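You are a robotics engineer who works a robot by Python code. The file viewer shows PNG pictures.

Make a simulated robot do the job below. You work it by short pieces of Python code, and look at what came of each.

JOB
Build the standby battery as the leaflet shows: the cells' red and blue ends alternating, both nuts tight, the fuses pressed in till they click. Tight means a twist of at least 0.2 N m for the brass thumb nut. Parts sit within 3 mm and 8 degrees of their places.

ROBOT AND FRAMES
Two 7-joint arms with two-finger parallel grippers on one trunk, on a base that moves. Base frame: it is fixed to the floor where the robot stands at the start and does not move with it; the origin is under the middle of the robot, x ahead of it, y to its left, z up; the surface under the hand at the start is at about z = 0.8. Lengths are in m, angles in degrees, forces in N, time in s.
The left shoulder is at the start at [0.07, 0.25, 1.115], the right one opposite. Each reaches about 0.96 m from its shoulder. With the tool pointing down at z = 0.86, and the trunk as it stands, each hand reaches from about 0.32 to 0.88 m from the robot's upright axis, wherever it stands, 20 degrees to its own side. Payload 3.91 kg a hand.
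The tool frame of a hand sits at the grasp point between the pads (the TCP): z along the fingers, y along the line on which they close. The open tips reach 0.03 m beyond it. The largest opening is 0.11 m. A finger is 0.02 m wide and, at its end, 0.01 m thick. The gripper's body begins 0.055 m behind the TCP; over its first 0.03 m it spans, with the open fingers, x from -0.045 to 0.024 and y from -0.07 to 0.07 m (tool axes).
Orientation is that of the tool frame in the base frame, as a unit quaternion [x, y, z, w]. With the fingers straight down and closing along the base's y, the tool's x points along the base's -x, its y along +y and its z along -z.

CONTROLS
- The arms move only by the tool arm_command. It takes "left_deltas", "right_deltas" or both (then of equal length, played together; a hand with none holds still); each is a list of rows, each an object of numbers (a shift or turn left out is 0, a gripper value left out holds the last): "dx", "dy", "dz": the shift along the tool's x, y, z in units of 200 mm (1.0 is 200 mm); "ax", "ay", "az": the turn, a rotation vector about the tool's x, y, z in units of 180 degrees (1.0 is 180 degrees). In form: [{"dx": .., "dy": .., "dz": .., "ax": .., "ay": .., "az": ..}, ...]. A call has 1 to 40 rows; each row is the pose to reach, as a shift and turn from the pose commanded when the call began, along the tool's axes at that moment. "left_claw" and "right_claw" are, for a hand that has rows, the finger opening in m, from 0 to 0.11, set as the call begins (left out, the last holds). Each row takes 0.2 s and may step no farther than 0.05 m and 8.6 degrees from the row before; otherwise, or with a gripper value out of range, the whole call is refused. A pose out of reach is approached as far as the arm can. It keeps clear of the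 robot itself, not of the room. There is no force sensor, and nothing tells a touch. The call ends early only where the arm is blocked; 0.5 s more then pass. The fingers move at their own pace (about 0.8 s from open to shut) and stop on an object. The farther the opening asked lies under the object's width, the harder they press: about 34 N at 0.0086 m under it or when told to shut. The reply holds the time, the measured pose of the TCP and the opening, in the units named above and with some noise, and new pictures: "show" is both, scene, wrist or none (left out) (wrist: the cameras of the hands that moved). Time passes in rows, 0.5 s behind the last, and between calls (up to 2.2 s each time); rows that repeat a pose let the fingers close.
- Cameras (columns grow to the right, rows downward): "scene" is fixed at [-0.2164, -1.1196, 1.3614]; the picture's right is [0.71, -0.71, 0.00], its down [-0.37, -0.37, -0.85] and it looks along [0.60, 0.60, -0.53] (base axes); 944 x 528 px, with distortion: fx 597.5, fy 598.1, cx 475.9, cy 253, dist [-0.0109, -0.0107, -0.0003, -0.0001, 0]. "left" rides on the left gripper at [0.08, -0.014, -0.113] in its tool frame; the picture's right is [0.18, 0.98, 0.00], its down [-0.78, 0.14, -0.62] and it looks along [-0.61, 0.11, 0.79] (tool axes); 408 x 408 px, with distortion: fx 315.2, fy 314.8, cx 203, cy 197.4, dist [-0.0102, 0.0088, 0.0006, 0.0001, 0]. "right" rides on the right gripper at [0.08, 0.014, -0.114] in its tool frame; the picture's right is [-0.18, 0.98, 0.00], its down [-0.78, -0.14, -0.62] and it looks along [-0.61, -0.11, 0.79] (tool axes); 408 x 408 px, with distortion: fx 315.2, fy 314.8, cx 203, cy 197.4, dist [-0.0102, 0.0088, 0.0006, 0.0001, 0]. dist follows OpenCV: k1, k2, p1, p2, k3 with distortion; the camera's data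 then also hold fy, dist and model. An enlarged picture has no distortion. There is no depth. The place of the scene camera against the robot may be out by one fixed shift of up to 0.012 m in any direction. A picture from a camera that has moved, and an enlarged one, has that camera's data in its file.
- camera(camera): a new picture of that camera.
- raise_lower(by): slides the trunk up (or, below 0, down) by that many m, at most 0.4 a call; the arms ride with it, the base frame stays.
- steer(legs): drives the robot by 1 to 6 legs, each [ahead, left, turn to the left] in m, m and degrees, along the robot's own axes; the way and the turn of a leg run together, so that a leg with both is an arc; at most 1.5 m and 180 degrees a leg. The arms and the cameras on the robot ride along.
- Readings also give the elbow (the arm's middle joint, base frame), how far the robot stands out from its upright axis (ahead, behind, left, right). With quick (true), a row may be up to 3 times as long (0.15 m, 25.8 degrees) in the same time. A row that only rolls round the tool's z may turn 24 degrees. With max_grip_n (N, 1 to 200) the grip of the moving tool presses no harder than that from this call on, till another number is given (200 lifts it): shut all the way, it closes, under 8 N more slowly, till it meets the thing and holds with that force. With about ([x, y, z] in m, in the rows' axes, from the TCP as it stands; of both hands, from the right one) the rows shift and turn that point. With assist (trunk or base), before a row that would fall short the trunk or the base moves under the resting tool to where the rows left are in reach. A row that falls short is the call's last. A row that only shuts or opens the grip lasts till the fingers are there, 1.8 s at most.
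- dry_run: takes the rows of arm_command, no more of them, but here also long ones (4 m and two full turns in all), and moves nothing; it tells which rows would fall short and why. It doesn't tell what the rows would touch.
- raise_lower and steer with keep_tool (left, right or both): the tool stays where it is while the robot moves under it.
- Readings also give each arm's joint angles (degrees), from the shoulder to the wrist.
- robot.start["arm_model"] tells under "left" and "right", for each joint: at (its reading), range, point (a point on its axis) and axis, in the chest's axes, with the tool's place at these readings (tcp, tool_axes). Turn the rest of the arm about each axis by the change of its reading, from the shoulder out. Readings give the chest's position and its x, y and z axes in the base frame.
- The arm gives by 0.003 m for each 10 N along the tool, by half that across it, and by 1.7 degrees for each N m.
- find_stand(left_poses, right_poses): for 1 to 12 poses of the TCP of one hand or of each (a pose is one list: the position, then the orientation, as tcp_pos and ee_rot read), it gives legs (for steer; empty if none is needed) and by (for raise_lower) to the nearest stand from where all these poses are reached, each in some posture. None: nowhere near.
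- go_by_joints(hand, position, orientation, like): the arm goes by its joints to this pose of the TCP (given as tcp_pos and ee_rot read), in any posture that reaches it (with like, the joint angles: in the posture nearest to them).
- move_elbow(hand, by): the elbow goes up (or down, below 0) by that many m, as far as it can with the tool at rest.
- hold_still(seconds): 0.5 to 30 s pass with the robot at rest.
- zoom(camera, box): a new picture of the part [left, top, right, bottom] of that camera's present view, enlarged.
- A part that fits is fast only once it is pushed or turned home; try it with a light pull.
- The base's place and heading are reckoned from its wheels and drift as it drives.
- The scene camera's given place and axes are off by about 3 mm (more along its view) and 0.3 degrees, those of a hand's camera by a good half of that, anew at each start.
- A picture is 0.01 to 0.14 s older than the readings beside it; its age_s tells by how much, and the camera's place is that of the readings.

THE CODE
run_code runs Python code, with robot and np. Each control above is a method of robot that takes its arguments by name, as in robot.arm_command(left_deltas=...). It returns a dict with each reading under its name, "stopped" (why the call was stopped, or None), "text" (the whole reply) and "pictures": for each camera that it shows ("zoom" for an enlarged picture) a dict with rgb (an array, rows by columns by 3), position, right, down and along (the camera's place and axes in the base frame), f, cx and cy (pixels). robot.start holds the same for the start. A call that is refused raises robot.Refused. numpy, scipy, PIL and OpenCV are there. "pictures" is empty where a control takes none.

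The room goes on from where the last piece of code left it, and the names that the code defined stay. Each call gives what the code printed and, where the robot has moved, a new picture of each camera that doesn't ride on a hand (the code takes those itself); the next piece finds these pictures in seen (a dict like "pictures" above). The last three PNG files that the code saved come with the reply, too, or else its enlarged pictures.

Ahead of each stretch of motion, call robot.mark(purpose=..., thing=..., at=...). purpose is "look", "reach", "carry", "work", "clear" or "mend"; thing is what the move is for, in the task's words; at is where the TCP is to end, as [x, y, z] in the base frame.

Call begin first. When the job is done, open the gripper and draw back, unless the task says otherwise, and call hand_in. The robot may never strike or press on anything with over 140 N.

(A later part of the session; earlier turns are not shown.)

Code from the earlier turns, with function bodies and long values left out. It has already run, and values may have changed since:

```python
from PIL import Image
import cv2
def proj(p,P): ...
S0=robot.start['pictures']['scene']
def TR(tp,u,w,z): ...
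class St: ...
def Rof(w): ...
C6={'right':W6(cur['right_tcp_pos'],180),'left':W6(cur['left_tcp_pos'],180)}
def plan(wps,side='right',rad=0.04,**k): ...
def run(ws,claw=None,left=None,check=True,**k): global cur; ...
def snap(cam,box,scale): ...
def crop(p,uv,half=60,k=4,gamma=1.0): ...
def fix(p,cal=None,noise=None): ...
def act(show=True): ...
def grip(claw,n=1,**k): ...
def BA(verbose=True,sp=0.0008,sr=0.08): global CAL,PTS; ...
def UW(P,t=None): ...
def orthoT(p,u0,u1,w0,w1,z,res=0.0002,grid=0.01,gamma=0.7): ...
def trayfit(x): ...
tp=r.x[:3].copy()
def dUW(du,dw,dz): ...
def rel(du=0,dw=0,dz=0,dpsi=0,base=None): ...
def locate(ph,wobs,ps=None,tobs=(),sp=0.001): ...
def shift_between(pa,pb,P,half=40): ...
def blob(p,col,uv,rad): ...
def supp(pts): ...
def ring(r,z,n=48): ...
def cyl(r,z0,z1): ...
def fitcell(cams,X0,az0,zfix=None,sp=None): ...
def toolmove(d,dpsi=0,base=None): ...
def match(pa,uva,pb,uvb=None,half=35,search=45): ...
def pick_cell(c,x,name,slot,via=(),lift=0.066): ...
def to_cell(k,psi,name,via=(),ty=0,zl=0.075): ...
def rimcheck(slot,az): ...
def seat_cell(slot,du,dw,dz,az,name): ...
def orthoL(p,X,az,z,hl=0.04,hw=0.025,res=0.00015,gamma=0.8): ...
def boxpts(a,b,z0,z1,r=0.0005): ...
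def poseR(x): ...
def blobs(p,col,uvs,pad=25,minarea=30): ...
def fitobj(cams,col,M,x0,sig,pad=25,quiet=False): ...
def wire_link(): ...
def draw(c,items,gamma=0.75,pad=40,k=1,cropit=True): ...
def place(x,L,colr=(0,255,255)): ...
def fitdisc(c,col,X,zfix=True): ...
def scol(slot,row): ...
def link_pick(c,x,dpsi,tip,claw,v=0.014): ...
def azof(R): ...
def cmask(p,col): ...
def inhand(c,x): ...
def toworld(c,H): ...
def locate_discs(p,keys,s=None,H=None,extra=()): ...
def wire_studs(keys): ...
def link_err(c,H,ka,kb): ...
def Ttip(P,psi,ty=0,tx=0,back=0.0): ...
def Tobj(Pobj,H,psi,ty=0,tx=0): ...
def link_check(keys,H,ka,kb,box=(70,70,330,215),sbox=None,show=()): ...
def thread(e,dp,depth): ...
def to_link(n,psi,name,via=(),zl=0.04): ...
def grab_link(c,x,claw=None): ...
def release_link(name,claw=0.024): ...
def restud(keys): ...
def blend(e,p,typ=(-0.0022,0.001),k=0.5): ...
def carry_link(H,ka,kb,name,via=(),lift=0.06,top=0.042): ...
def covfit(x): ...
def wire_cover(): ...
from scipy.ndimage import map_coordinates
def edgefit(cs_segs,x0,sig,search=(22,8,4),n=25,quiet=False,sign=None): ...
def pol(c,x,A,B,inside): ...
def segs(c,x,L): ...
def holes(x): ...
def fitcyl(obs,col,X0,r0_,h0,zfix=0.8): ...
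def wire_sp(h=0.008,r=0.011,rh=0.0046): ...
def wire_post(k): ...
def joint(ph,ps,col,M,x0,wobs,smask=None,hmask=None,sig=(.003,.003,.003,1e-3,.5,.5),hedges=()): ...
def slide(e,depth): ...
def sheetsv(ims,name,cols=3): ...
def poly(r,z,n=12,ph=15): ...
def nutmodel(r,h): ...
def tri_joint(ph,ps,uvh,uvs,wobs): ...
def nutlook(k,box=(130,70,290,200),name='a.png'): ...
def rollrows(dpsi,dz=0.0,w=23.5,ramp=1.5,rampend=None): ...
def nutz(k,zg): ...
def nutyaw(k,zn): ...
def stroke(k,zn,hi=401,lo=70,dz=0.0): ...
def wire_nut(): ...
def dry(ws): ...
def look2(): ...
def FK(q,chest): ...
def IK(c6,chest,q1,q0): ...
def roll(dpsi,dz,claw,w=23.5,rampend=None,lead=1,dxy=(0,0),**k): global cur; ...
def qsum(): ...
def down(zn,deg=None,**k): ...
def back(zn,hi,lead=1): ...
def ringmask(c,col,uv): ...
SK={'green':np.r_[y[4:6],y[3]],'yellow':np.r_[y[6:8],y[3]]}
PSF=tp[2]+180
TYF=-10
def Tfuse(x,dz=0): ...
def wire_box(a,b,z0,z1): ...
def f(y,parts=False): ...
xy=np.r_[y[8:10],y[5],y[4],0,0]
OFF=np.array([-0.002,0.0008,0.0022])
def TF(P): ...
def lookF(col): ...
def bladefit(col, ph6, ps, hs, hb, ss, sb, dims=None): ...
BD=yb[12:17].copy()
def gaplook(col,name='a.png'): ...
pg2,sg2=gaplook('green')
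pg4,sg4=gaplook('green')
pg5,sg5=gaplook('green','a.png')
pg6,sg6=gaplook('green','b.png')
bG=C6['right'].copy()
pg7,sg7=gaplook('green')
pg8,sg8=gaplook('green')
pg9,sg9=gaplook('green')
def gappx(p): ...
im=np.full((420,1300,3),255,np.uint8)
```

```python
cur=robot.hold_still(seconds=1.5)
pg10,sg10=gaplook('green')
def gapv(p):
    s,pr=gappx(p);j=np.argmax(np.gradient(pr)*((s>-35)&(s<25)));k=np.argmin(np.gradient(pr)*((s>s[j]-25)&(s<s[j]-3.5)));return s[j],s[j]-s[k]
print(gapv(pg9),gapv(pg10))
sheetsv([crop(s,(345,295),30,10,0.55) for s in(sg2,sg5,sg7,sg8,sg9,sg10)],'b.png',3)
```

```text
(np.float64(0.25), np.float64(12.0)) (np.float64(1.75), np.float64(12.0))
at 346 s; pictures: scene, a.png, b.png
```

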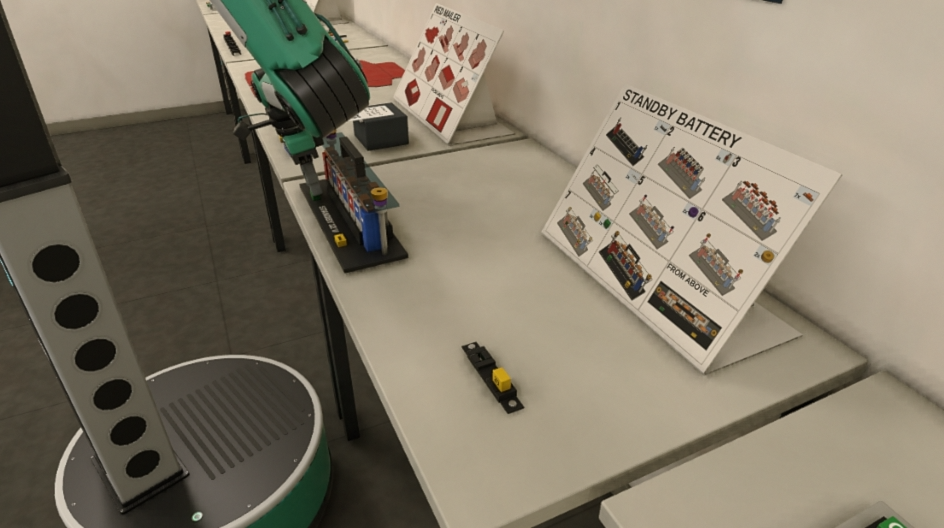

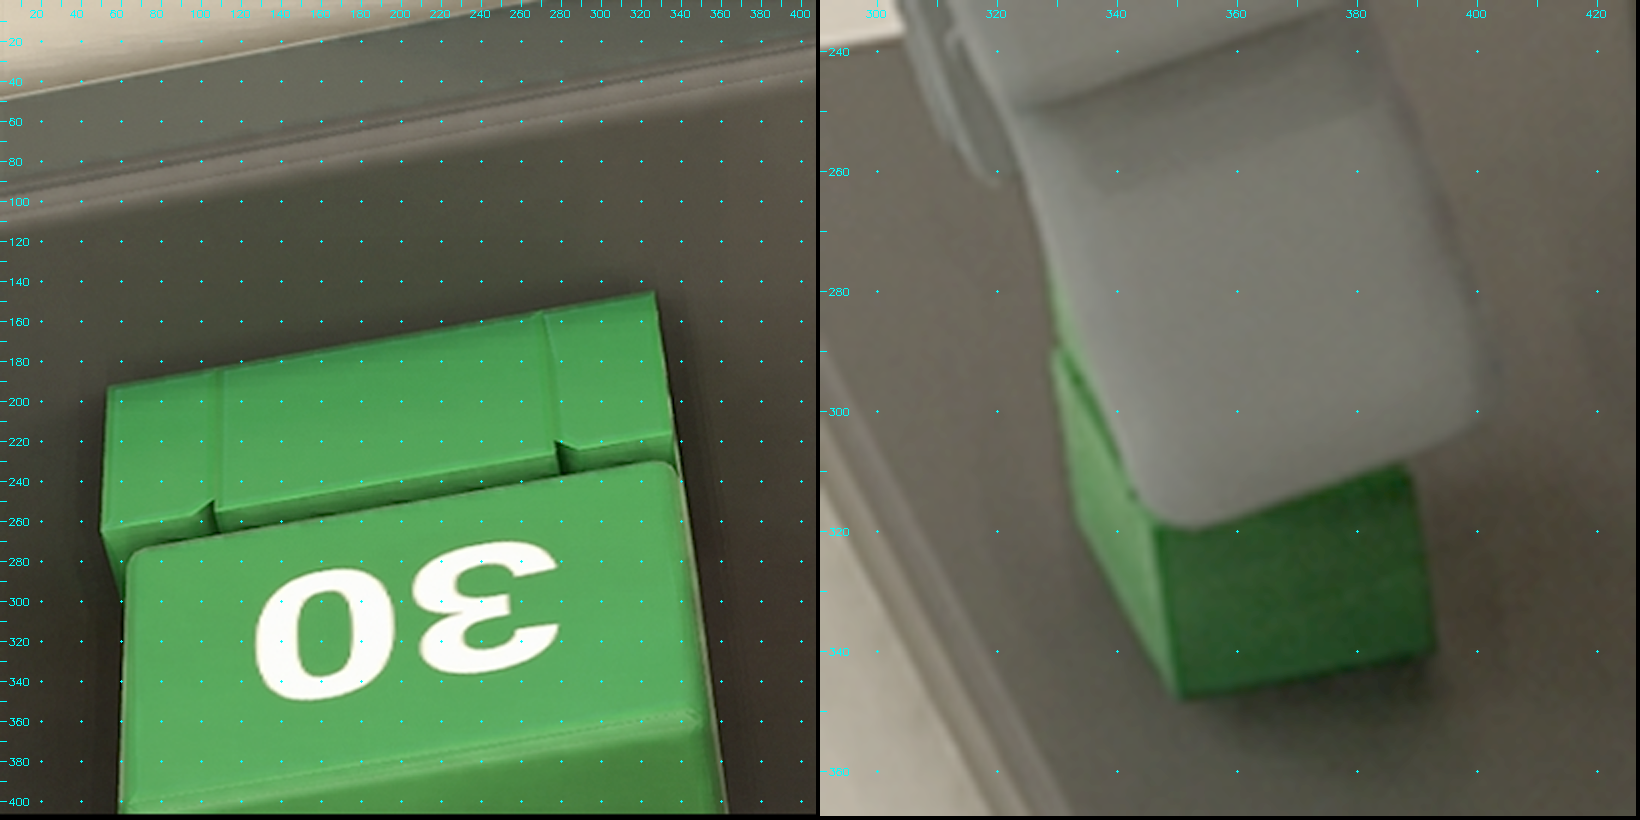

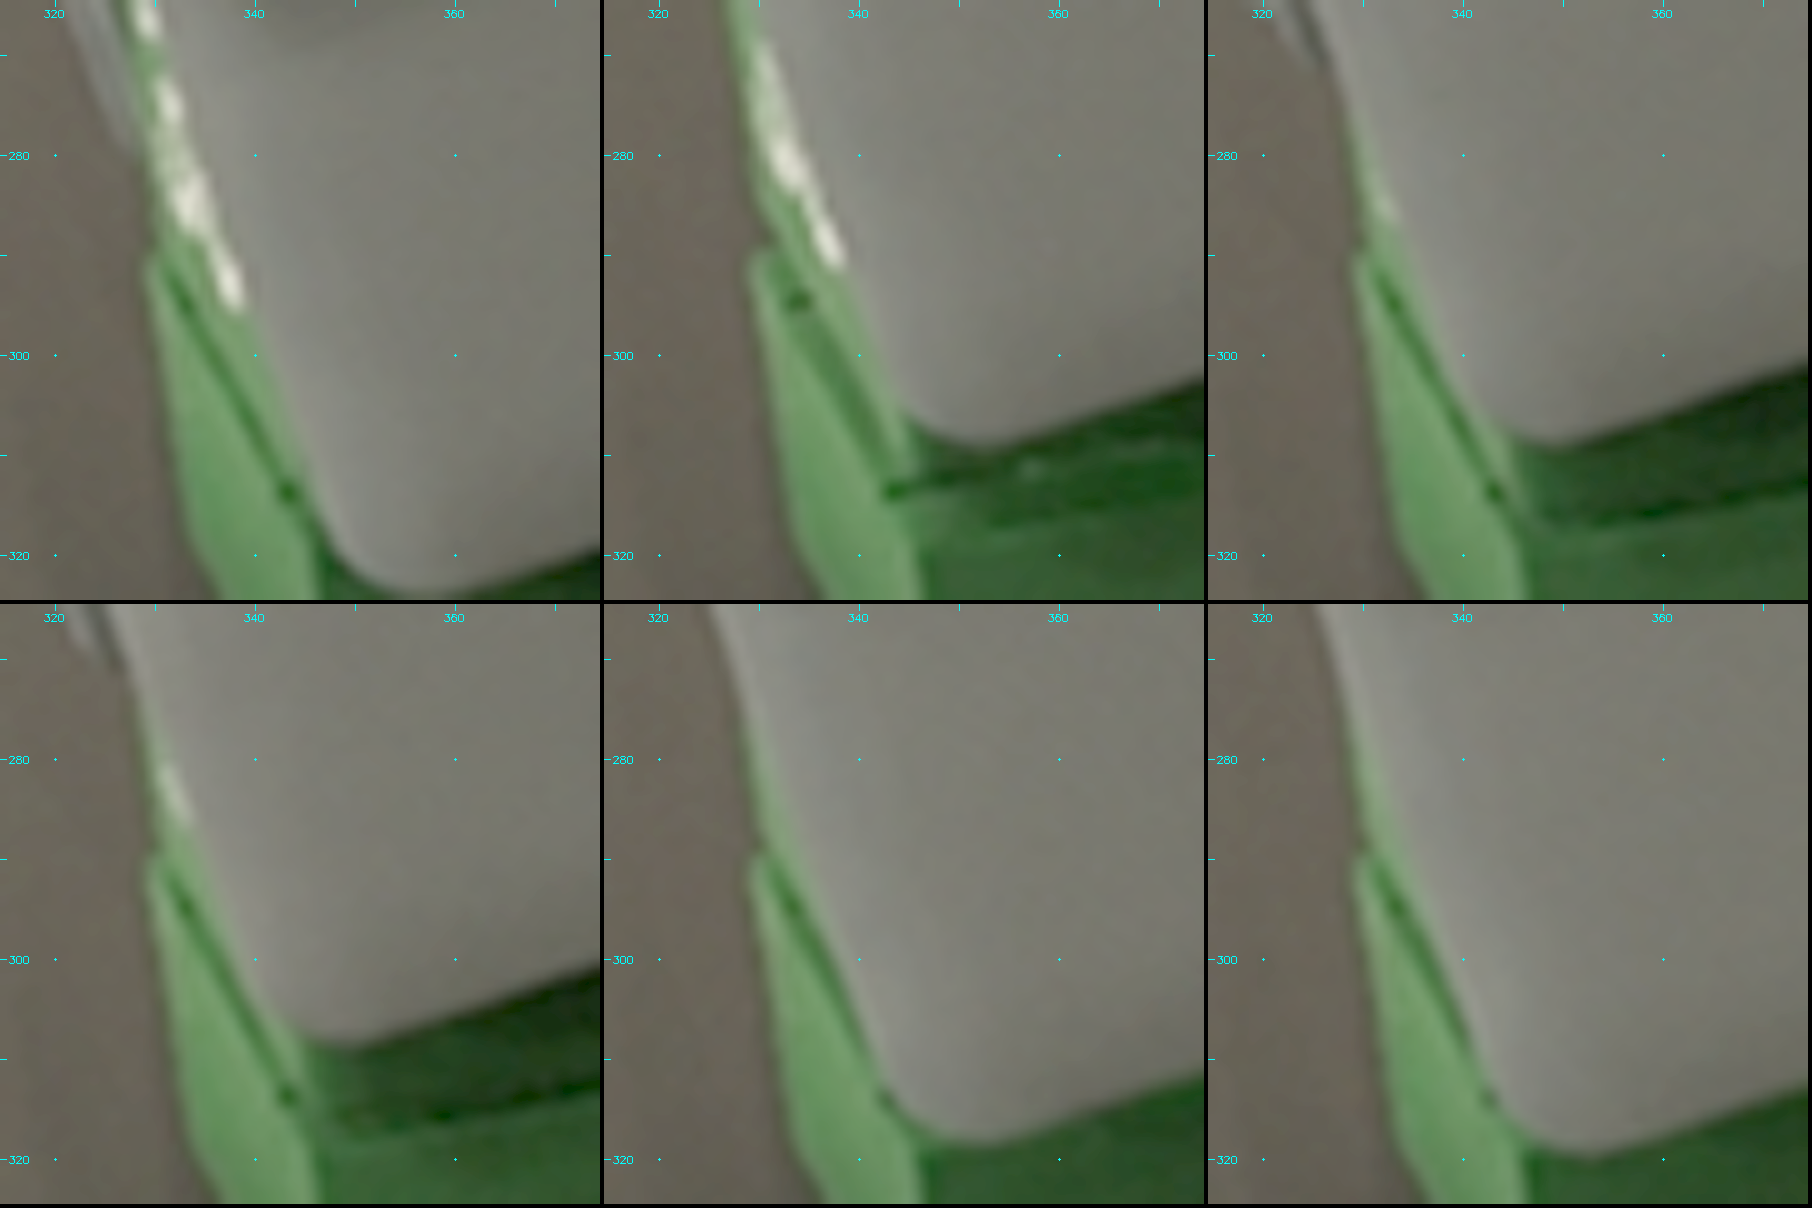

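```python
gY=np.r_[np.array([0.2283,-0.7008,0.8418])+dUW(-0.003,-0.060,0.0039),160.2,-10,0]
wps=[rel(0,0,0.042),TF(TR(tp,-0.082,0.04,0.875)),TF(TR(tp,-0.085,-0.28,0.878)),gY+[0,0,0.048,0,0,0],gY]
ws=plan(wps,rad=[0.018,0.04,0.07,0.022],v=0.042,ramp=2.5,rampend=4)
for w_ in ws: print(np.round(UW(w_[:3]+OFF+Rof(w_)[:,2]*0.03),3))
robot.mark(purpose='reach',thing='yellow fuse',at=list(map(float,gY[:3])))
run(ws,claw=0.041);act()
r73=snap('right',[110,40,310,220],4);sF6=snap('scene',[455,325,545,415],6)
FUSE=boxpts(0.012,0.007,0,0.0174,0.00064)
c=fix(r73);x=fitobj([c],'yellow',FUSE,xy,[.004,.004,.004,3,1e-3,1e-3]);print(inhand(c,x)[0],c['R'].T@(x[:3]+[0,0,0.012]-c['P']))
sG2=snap('scene',[290,165,370,260],6)
sheetsv([r73['rgb'],sF6['rgb'],crop(sG2,proj(fix(sG2),SK['green']+[0,0,0.003]),60,5,0.6)],'a.png',2)
```

```text
[-0.059  0.101  0.84 ]
[-0.059  0.1    0.865]
[-0.071  0.064  0.877]
[-0.079  0.023  0.879]
[-0.08  -0.018  0.879]
[-0.08 -0.06  0.88]
[-0.081 -0.102  0.88 ]
[-0.081 -0.143  0.88 ]
[-0.081 -0.185  0.881]
[-0.081 -0.226  0.881]
[-0.077 -0.268  0.881]
[-0.067 -0.308  0.88 ]
[-0.051 -0.347  0.878]
[-0.034 -0.385  0.875]
[-0.017 -0.422  0.873]
[ 0.001 -0.46   0.871]
[ 0.018 -0.498  0.869]
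[ 0.033 -0.53   0.863]
[ 0.036 -0.537  0.839]
[ 0.036 -0.537  0.824]
[ 0.036 -0.537  0.818]
t=351.9 stop=None cmd=[  0.2052  -0.7563   0.8457 160.2    -10.       0.    ] err_mm=[-1.5  1.1  3.1] err_deg=[ 0.02  0.09 -0.09] w=0.0407
   q=[-7.3, 80.3, -64.4, 68.4, 135.9, -12.0, -31.7] elbow=[0.0689, -0.641, 1.3778] chest=[0.0035, -0.0022, 1.4634] base=[0.0029, -0.0028, -0.1]
  actual [ 0.2048 -0.7566  0.848 ] off_mm [-0.4 -0.4  2.3] off_deg [-0.06  0.2  -0.17]
  fit yellow [ 0.2083 -0.7559  0.8129 70.4052 -0.      0.    ] med res [0.54] >2px [7]
[0.003  0.0019 0.0351] [0.0009 0.0019 0.0233]
at 352 s; pictures: scene, a.png
```

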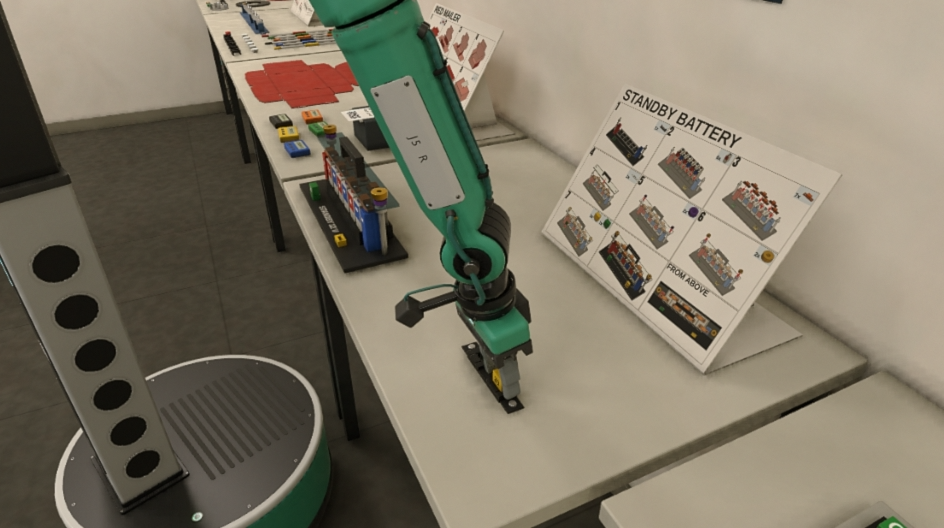

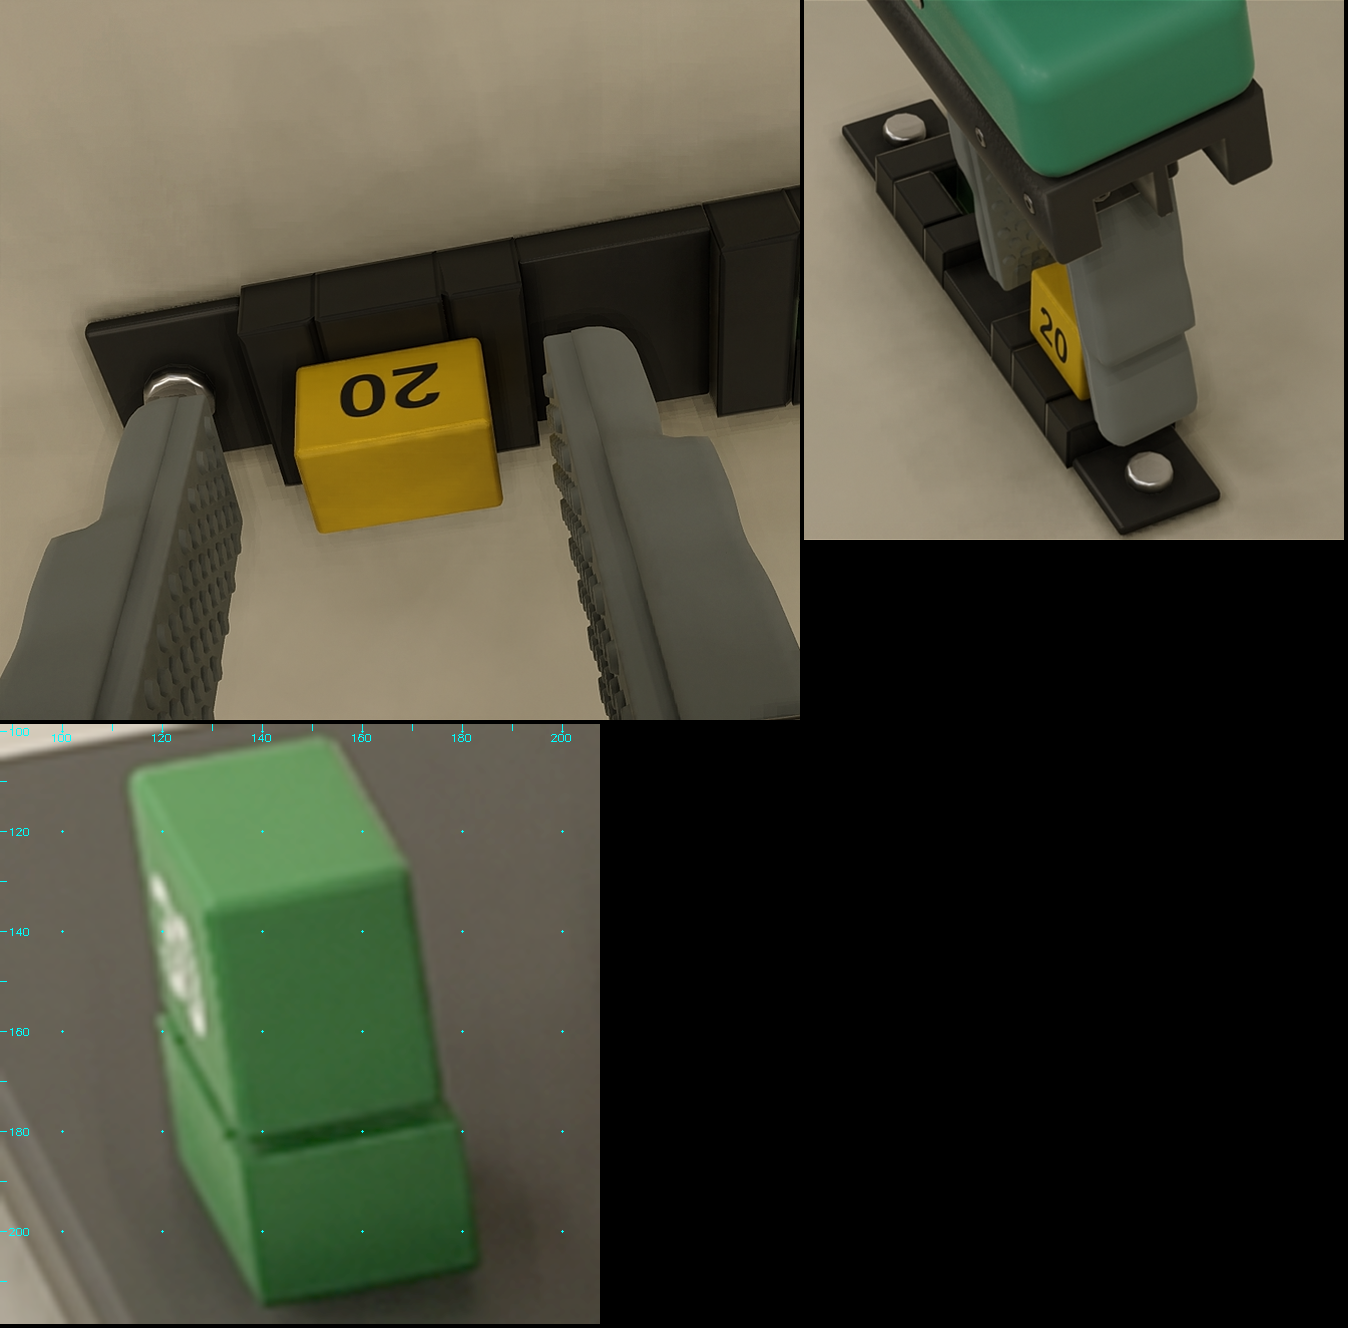

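```python
uv=proj(fix(S0),SK['green']);sg11=snap('scene',[uv[0]-60,uv[1]-50,uv[0]+60,uv[1]+30],6)
def prof(s,p0,p1,off,n=12,ch=None):
    im=s['rgb'].astype(np.float32);g=im[...,1]-0.5*(im[...,0]+im[...,2]) if ch is None else im[...,ch]
    t=np.linspace(0,1,200);P=np.array(p0)+np.outer(t,np.array(p1)-p0)
    return t*np.linalg.norm(np.array(p1)-p0),np.mean([map_coordinates(g,[P[:,1]+off[1]*k,P[:,0]+off[0]*k],order=3) for k in np.linspace(-1,1,n)],0)
im=np.full((900,1300,3),255,np.uint8);cols=[(0,150,0),(0,0,255),(0,0,0),(200,0,200),(255,0,0)]
for s,cc,nm in zip((sg5,sg6,sg7,sg8,sg11),cols,('sg5 free1','sg6 gripped','sg7 pressed','sg8 pulled','sg11 free2')):
    t,pr=prof(s,(370,303),(370,323),(8,-1.35),ch=1);cv2.polylines(im,[np.stack([t*60,440-pr*4],1).astype(np.int32)],False,cc,1)
    t,pr=prof(s,(379,303),(393,303),(0.25,2));cv2.polylines(im,[np.stack([t*40,860-pr*8],1).astype(np.int32)],False,cc,1)
    t,pr=prof(s,(322,281),(334,281),(0.25,2));cv2.polylines(im,[np.stack([650+t*40,860-pr*8],1).astype(np.int32)],False,cc,1)
    cv2.putText(im,nm,(10,20+20*cols.index(cc)),0,0.6,cc,1)
Image.fromarray(im).save('b.png')
sheetsv([crop(s,(360,305),38,8,0.5) for s in(sg5,sg6,sg7,sg8,sg11)],'a.png',3)
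```

```text
at 352 s; pictures: b.png, a.png
```

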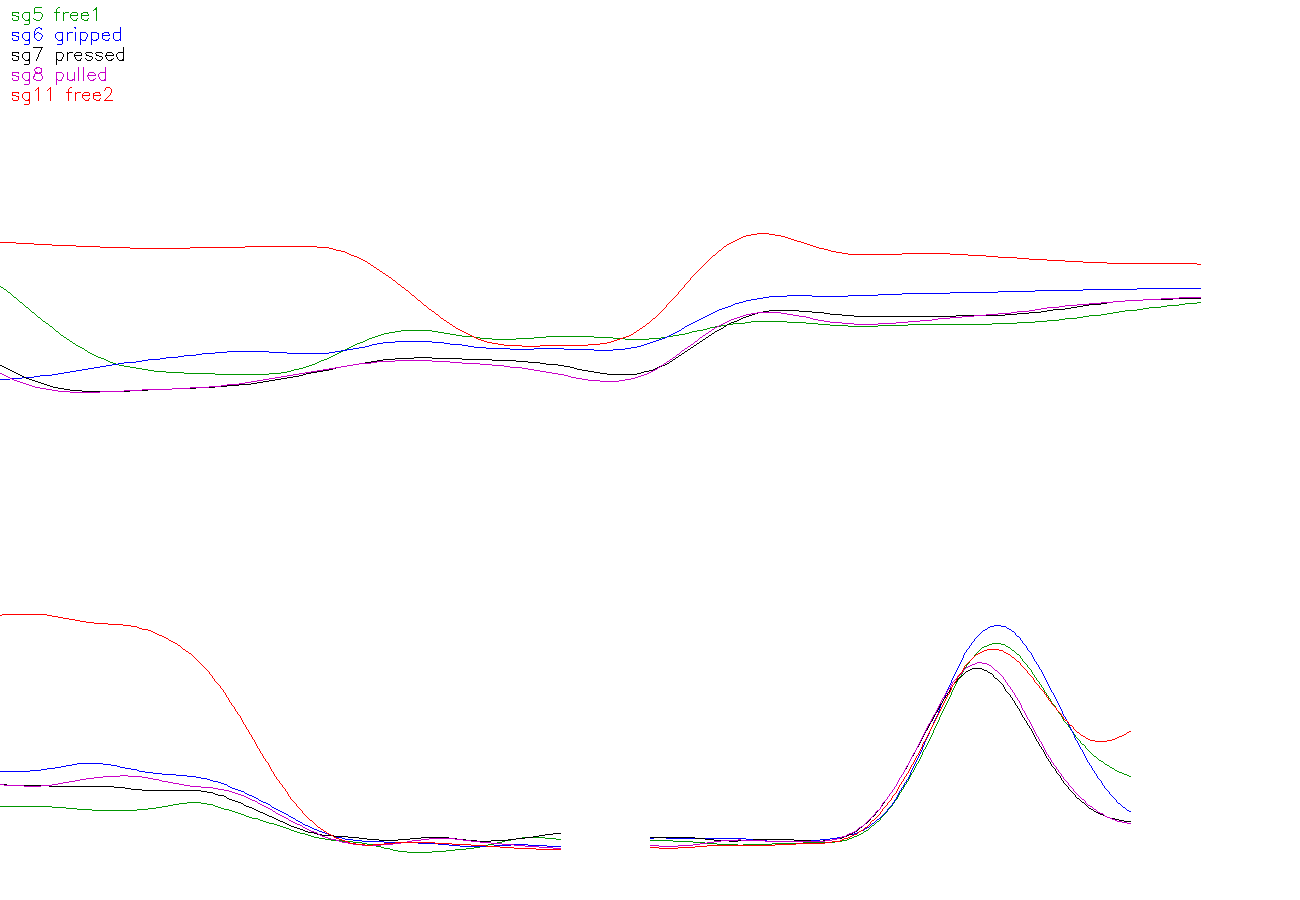

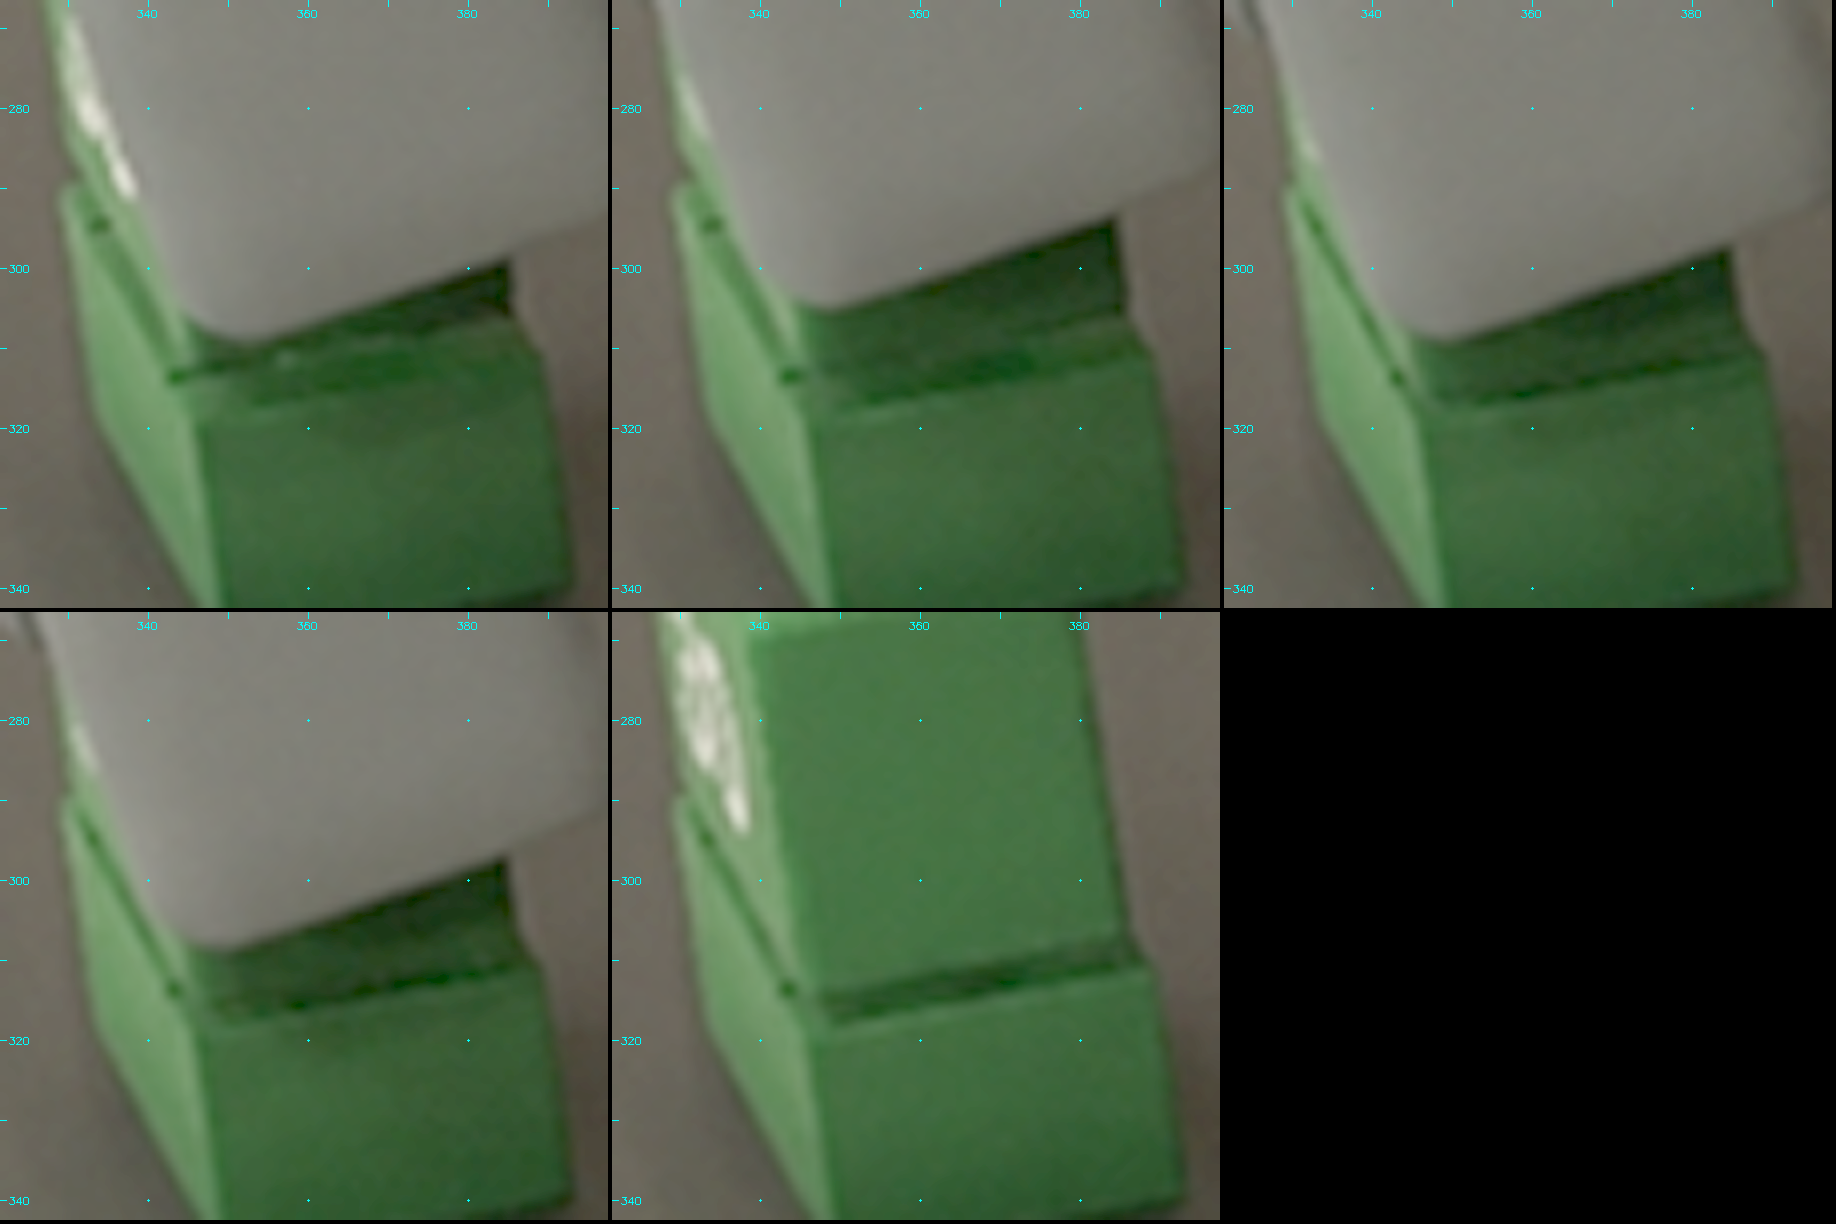

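```python
run([rel(0,0.0015,0.0005)])
robot.mark(purpose='carry',thing='yellow fuse',at=list(map(float,Ttip(SK['yellow']+[0,0,0.005],PSF,TYF)[:3])))
grip(0.0);act()
r74=snap('right',[110,40,310,220],4)
c=fix(r74);x=fitobj([c],'yellow',FUSE,np.r_[x[:4],0,0],[.004,.004,.004,3,1,1e-3]);HF=inhand(c,x);print(HF)
sheetsv([r74['rgb'],draw(c,place(x,wire_box(0.012,0.007,0,0.0174)),k=3,pad=20)],'a.png',2)
g=TF(SK['yellow']+[0,0,0.013])
wps=[rel(0,0,0.05),TF(TR(tp,-0.085,-0.29,0.872)),TF(TR(tp,-0.08,-0.14,0.868)),TF(SK['yellow']+[0,0,0.038]),g]
wsY=plan(wps,rad=[0.025,0.06,0.04,0.014],v=0.04,ramp=4,rampend=3.5)
for w_ in wsY: print(np.round(UW(w_[:3]+OFF+Rof(w_)@HF[0]),3))
d=dry(wsY)
```

```text
t=352.3 stop=None cmd=[  0.2057  -0.7549   0.8462 160.2    -10.       0.    ] err_mm=[-2.3  1.9  2.8] err_deg=[-0.01 -0.02  0.02] w=0.0407
   q=[-7.0, 80.3, -64.8, 68.6, 135.3, -11.8, -31.0] elbow=[0.0674, -0.6385, 1.3802] chest=[0.0035, -0.0021, 1.4634] base=[0.0029, -0.0028, -0.1]
t=353.1 stop=None cmd=[  0.2057  -0.7549   0.8462 160.2    -10.       0.    ] err_mm=[-2.7  0.7  1.7] err_deg=[0.01 0.1  0.04] w=0.0232
   q=[-7.1, 80.4, -64.7, 68.7, 135.4, -11.9, -31.1] elbow=[0.0674, -0.6385, 1.3802] chest=[0.0035, -0.0021, 1.4634] base=[0.0029, -0.0028, -0.1]
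  actual [ 0.2045 -0.7539  0.8491] off_mm [-1.3  1.   2.9] off_deg [ 0.07  0.23 -0.07]
  fit yellow [ 0.2091 -0.7555  0.8131 69.7907  0.2881  0.    ] med res [0.56] >2px [5]
(array([0.0012, 0.    , 0.0364]), array([[-0.005 ,  0.9855, -0.1697],
       [ 1.    ,  0.0058,  0.0048],
       [ 0.0057, -0.1696, -0.9855]]))
[ 0.036 -0.535  0.817]
[ 0.036 -0.535  0.832]
[ 0.033 -0.53   0.856]
[ 0.019 -0.501  0.864]
[ 0.001 -0.465  0.865]
[-0.016 -0.429  0.867]
[-0.034 -0.394  0.868]
[-0.051 -0.358  0.869]
[-0.068 -0.322  0.871]
[-0.079 -0.284  0.871]
[-0.083 -0.244  0.871]
[-0.082 -0.204  0.87 ]
[-0.08  -0.165  0.869]
[-0.073 -0.126  0.866]
[-0.061 -0.102  0.859]
[-0.06  -0.099  0.842]
[-0.06  -0.099  0.837]
17 every row is in reach
at 353 s; pictures: scene, a.png
```

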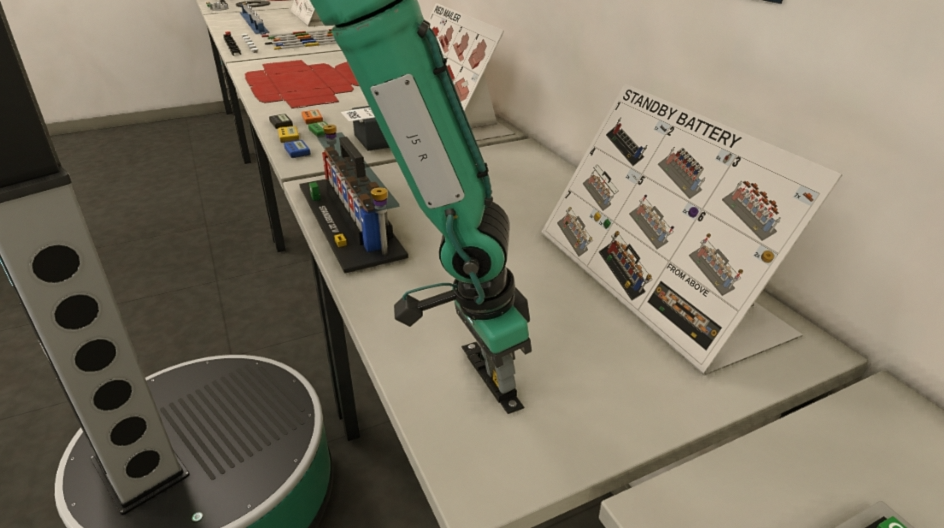

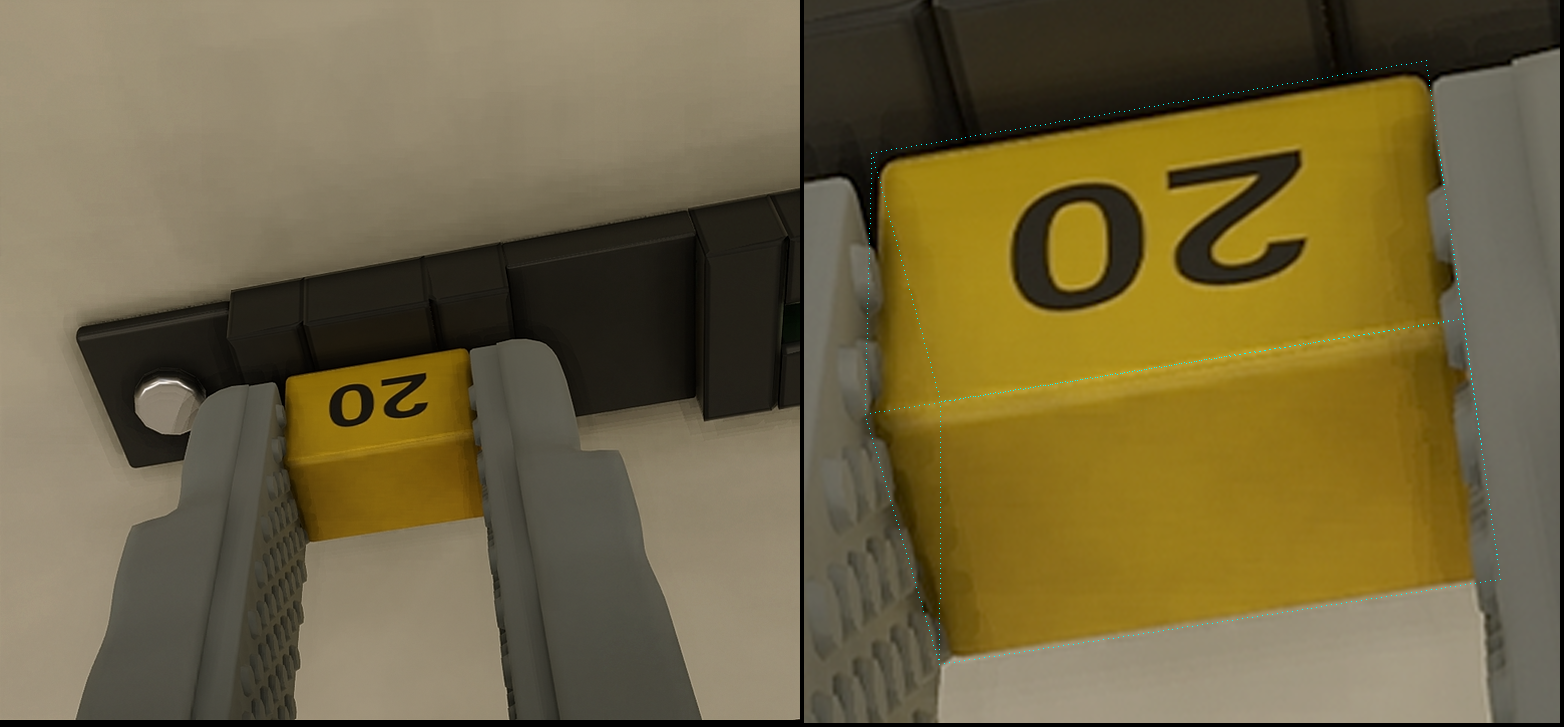

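```python
g=TF(SK['yellow']+[0,0,0.0115])
wps=[rel(0,0,0.05),TF(TR(tp,-0.085,-0.29,0.872)),TF(TR(tp,-0.08,-0.14,0.868)),TF(SK['yellow']+[0,0,0.038]),g]
wsY=plan(wps,rad=[0.025,0.06,0.04,0.014],v=0.04,ramp=4,rampend=4)
robot.mark(purpose='carry',thing='yellow fuse to the yellow socket',at=list(map(float,g[:3])))
run(wsY);act()
ph6=snap('right',[170,85,238,153],6);ph,ps=lookF('yellow');uvY=proj(fix(ps),SK['yellow']);print(uvY)
sheetsv([crop(ph6,(204,204),204,2,0.8),crop(ps,uvY,51,8,0.7)],'a.png',2)
Image.fromarray(ps['rgb']).save('b.png')
```

```text
t=357.6 stop=None cmd=[  0.2626  -0.3115   0.8688 160.2781 -10.       0.    ] err_mm=[-2.1  1.1  2.4] err_deg=[ 0.01  0.1  -0.04] w=0.0232
   q=[7.0, 60.5, -72.6, 117.2, 13.9, -61.7, 93.5] elbow=[0.1017, -0.5898, 1.2527] chest=[0.0045, -0.0022, 1.4633] base=[0.0029, -0.0028, -0.1]
  actual [ 0.2612 -0.3094  0.8717] off_mm [-1.5  2.1  2.9] off_deg [ 0.    0.18 -0.23]
[359.5797 300.0997]
at 358 s; pictures: scene, a.png, b.png
```

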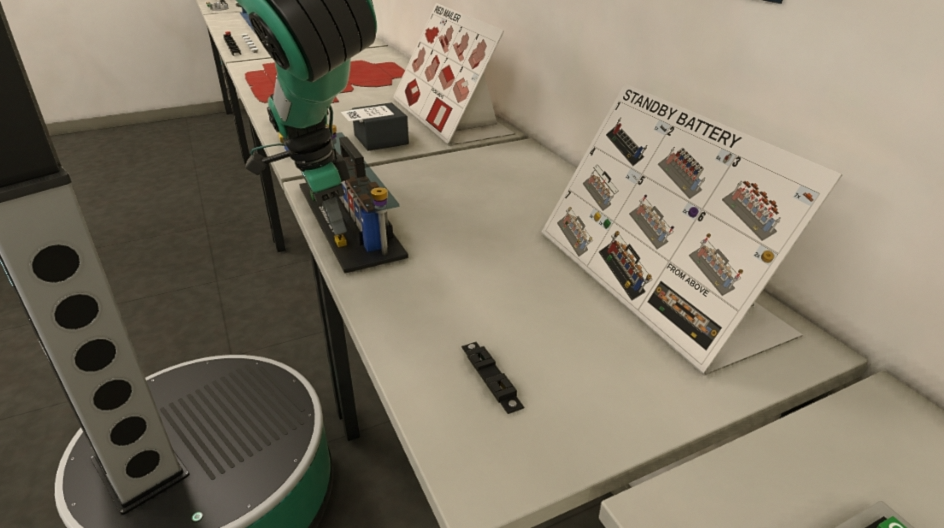

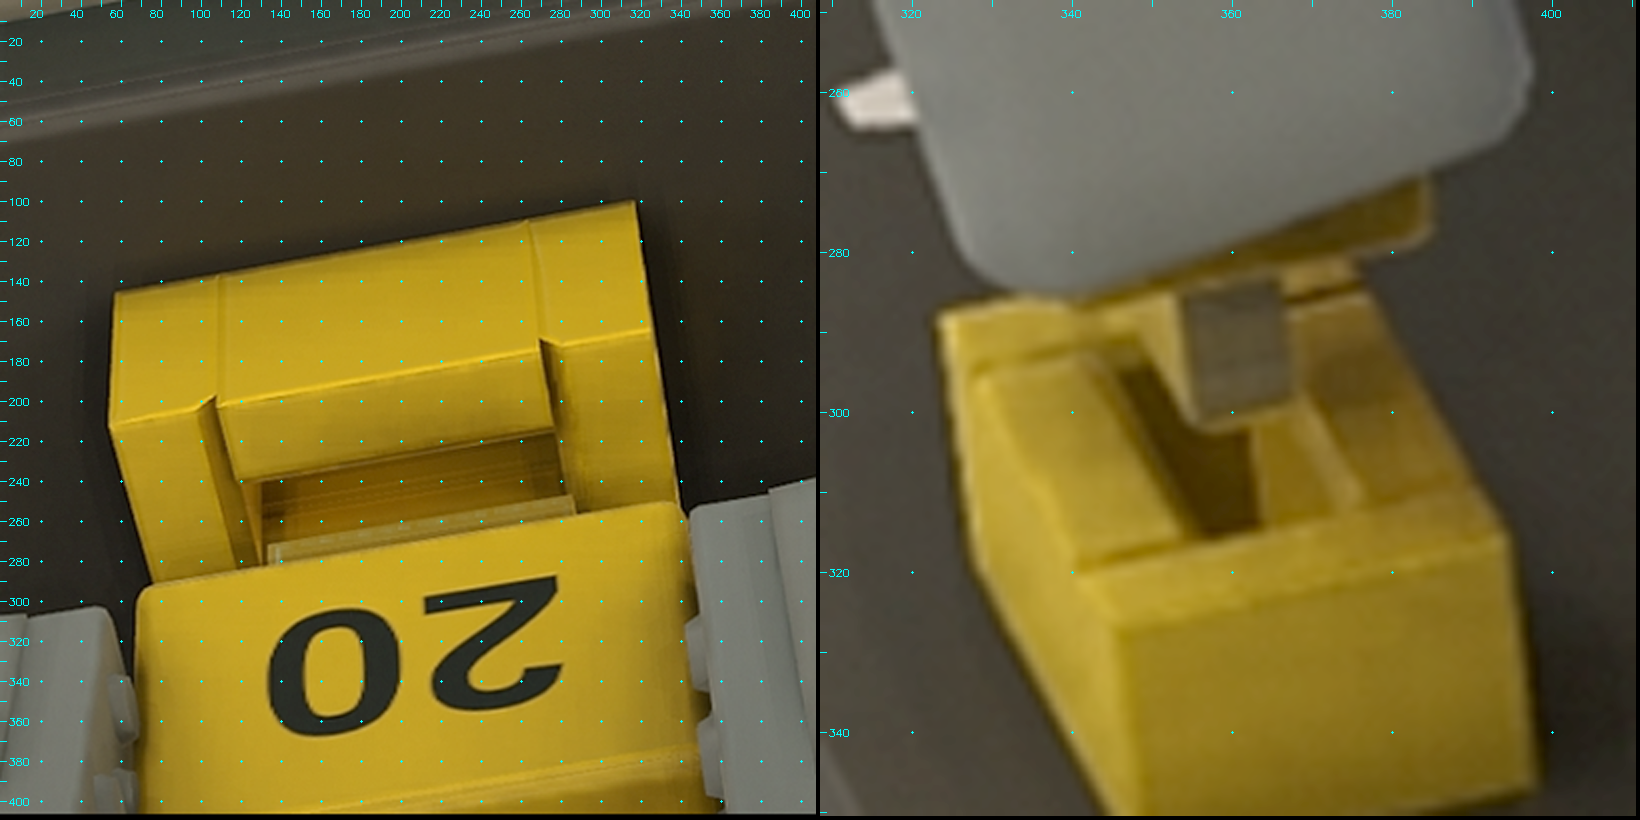

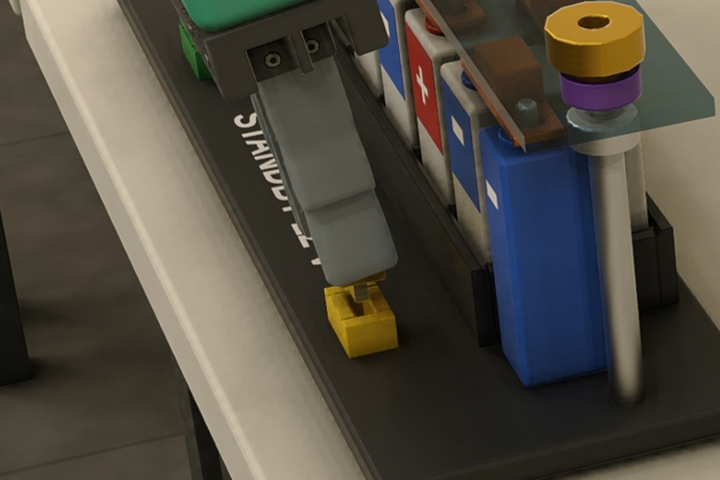

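```python
SSY={(-1,1,1):(323,287.5),(1,1,1):(375,280),(-1,-1,1):(345,327),(1,-1,1):(394.5,316.5),(1,-1,0):(398.5,347)}
e,yb,c=bladefit('yellow',ph6,ps,[(57,146),(317,99.5),(53.5,212.5),(325,163.5)],[(133,271.5),(286.5,246.5)],SSY,[(354.5,303),(368.5,300.5)],dims=BD)
x=toworld(c,HF);print('body bottom',(UW(x[:3])-UW(yb[:3]))*1000,x[3:])
```

```text
res [-0.2  0.2 -0.3 -0.4  0.4 -0.2  0.2  0.8  1.7  2.1 -3.1 -2.4  0.1  0.1  0.2 -0.5  0.3  1.1  0.1 -0.5 -0.3  0.   1.2 -0.2 -0.5 -0.6]
  socket [-0.0604 -0.099   0.8229] dims [12.3   7.37 10.82  6.97  1.91] yaw -0.8508569370839426 
  noise [-0.3 -0.9 -1.5] off [-1.8  1.2  1.4] blade in hand [0.0031 0.0002 0.0437] e [-0.29  0.84  3.67]
body bottom [ 0.2538  0.6516 11.2308] [69.6833  0.3378 -0.0534]
at 358 s; pictures: none, as the robot has not moved
```

```python
bY=rel(0.0001,-0.0007,-0.0114)
robot.mark(purpose='work',thing='press the yellow fuse in till it clicks',at=list(map(float,bY[:3])))
run([rel(0.0001,-0.0007,z) for z in(-0.0012,-0.0035,-0.006,-0.0085,-0.0105,-0.0116)])
def gapY(p):
    g=cv2.GaussianBlur(p['rgb'][...,0].astype(np.float32),(0,0),0.7);xs=np.arange(140,250,5.);s=np.arange(-110,40,0.25)
    pr=np.mean([map_coordinates(g,[270-(x-200)*0.165+s,np.full_like(s,x)],order=1) for x in xs],0);gr=np.gradient(pr)
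    j=np.argmax(gr*((s>-20)&(s<15)));k=np.argmin(gr*((s>s[j]-45)&(s<s[j]-3.5)));return float(s[j]),float(s[j]-s[k])
YL=[]
def ylook(name='a.png'):
    p,s=gaplook('yellow',name);YL.append((cur['time_s'],C6['right'][2]-bY[2],gapY(p),p,s));print('  cmd %.1f mm'%((C6['right'][2]-bY[2])*1000),'edge,gap px',gapY(p));act()
ylook('b.png')
cur=robot.hold_still(seconds=0.5);ylook()
```

```text
t=358.9 stop=None cmd=[  0.2625  -0.3122   0.8572 160.2781 -10.       0.    ] err_mm=[-2.3  1.4  7.9] err_deg=[ 0.13  0.08 -0.03] w=0.0232
   q=[6.7, 60.0, -72.6, 115.9, 13.6, -60.8, 93.3] elbow=[0.1008, -0.5849, 1.2464] chest=[0.0037, 0.0002, 1.4632] base=[0.0029, -0.0028, -0.1]
  cmd -0.2 mm edge,gap px (1.5, 42.5)
  actual [ 0.2614 -0.3108  0.8631] off_mm [-1.   1.4  5.8] off_deg [-0.04  0.13 -0.12]
  cmd -0.2 mm edge,gap px (1.5, 39.25)
  actual [ 0.2615 -0.3107  0.8631] off_mm [-1.   1.5  5.8] off_deg [-0.05  0.14 -0.13]
at 359 s; pictures: scene, b.png, a.png
```

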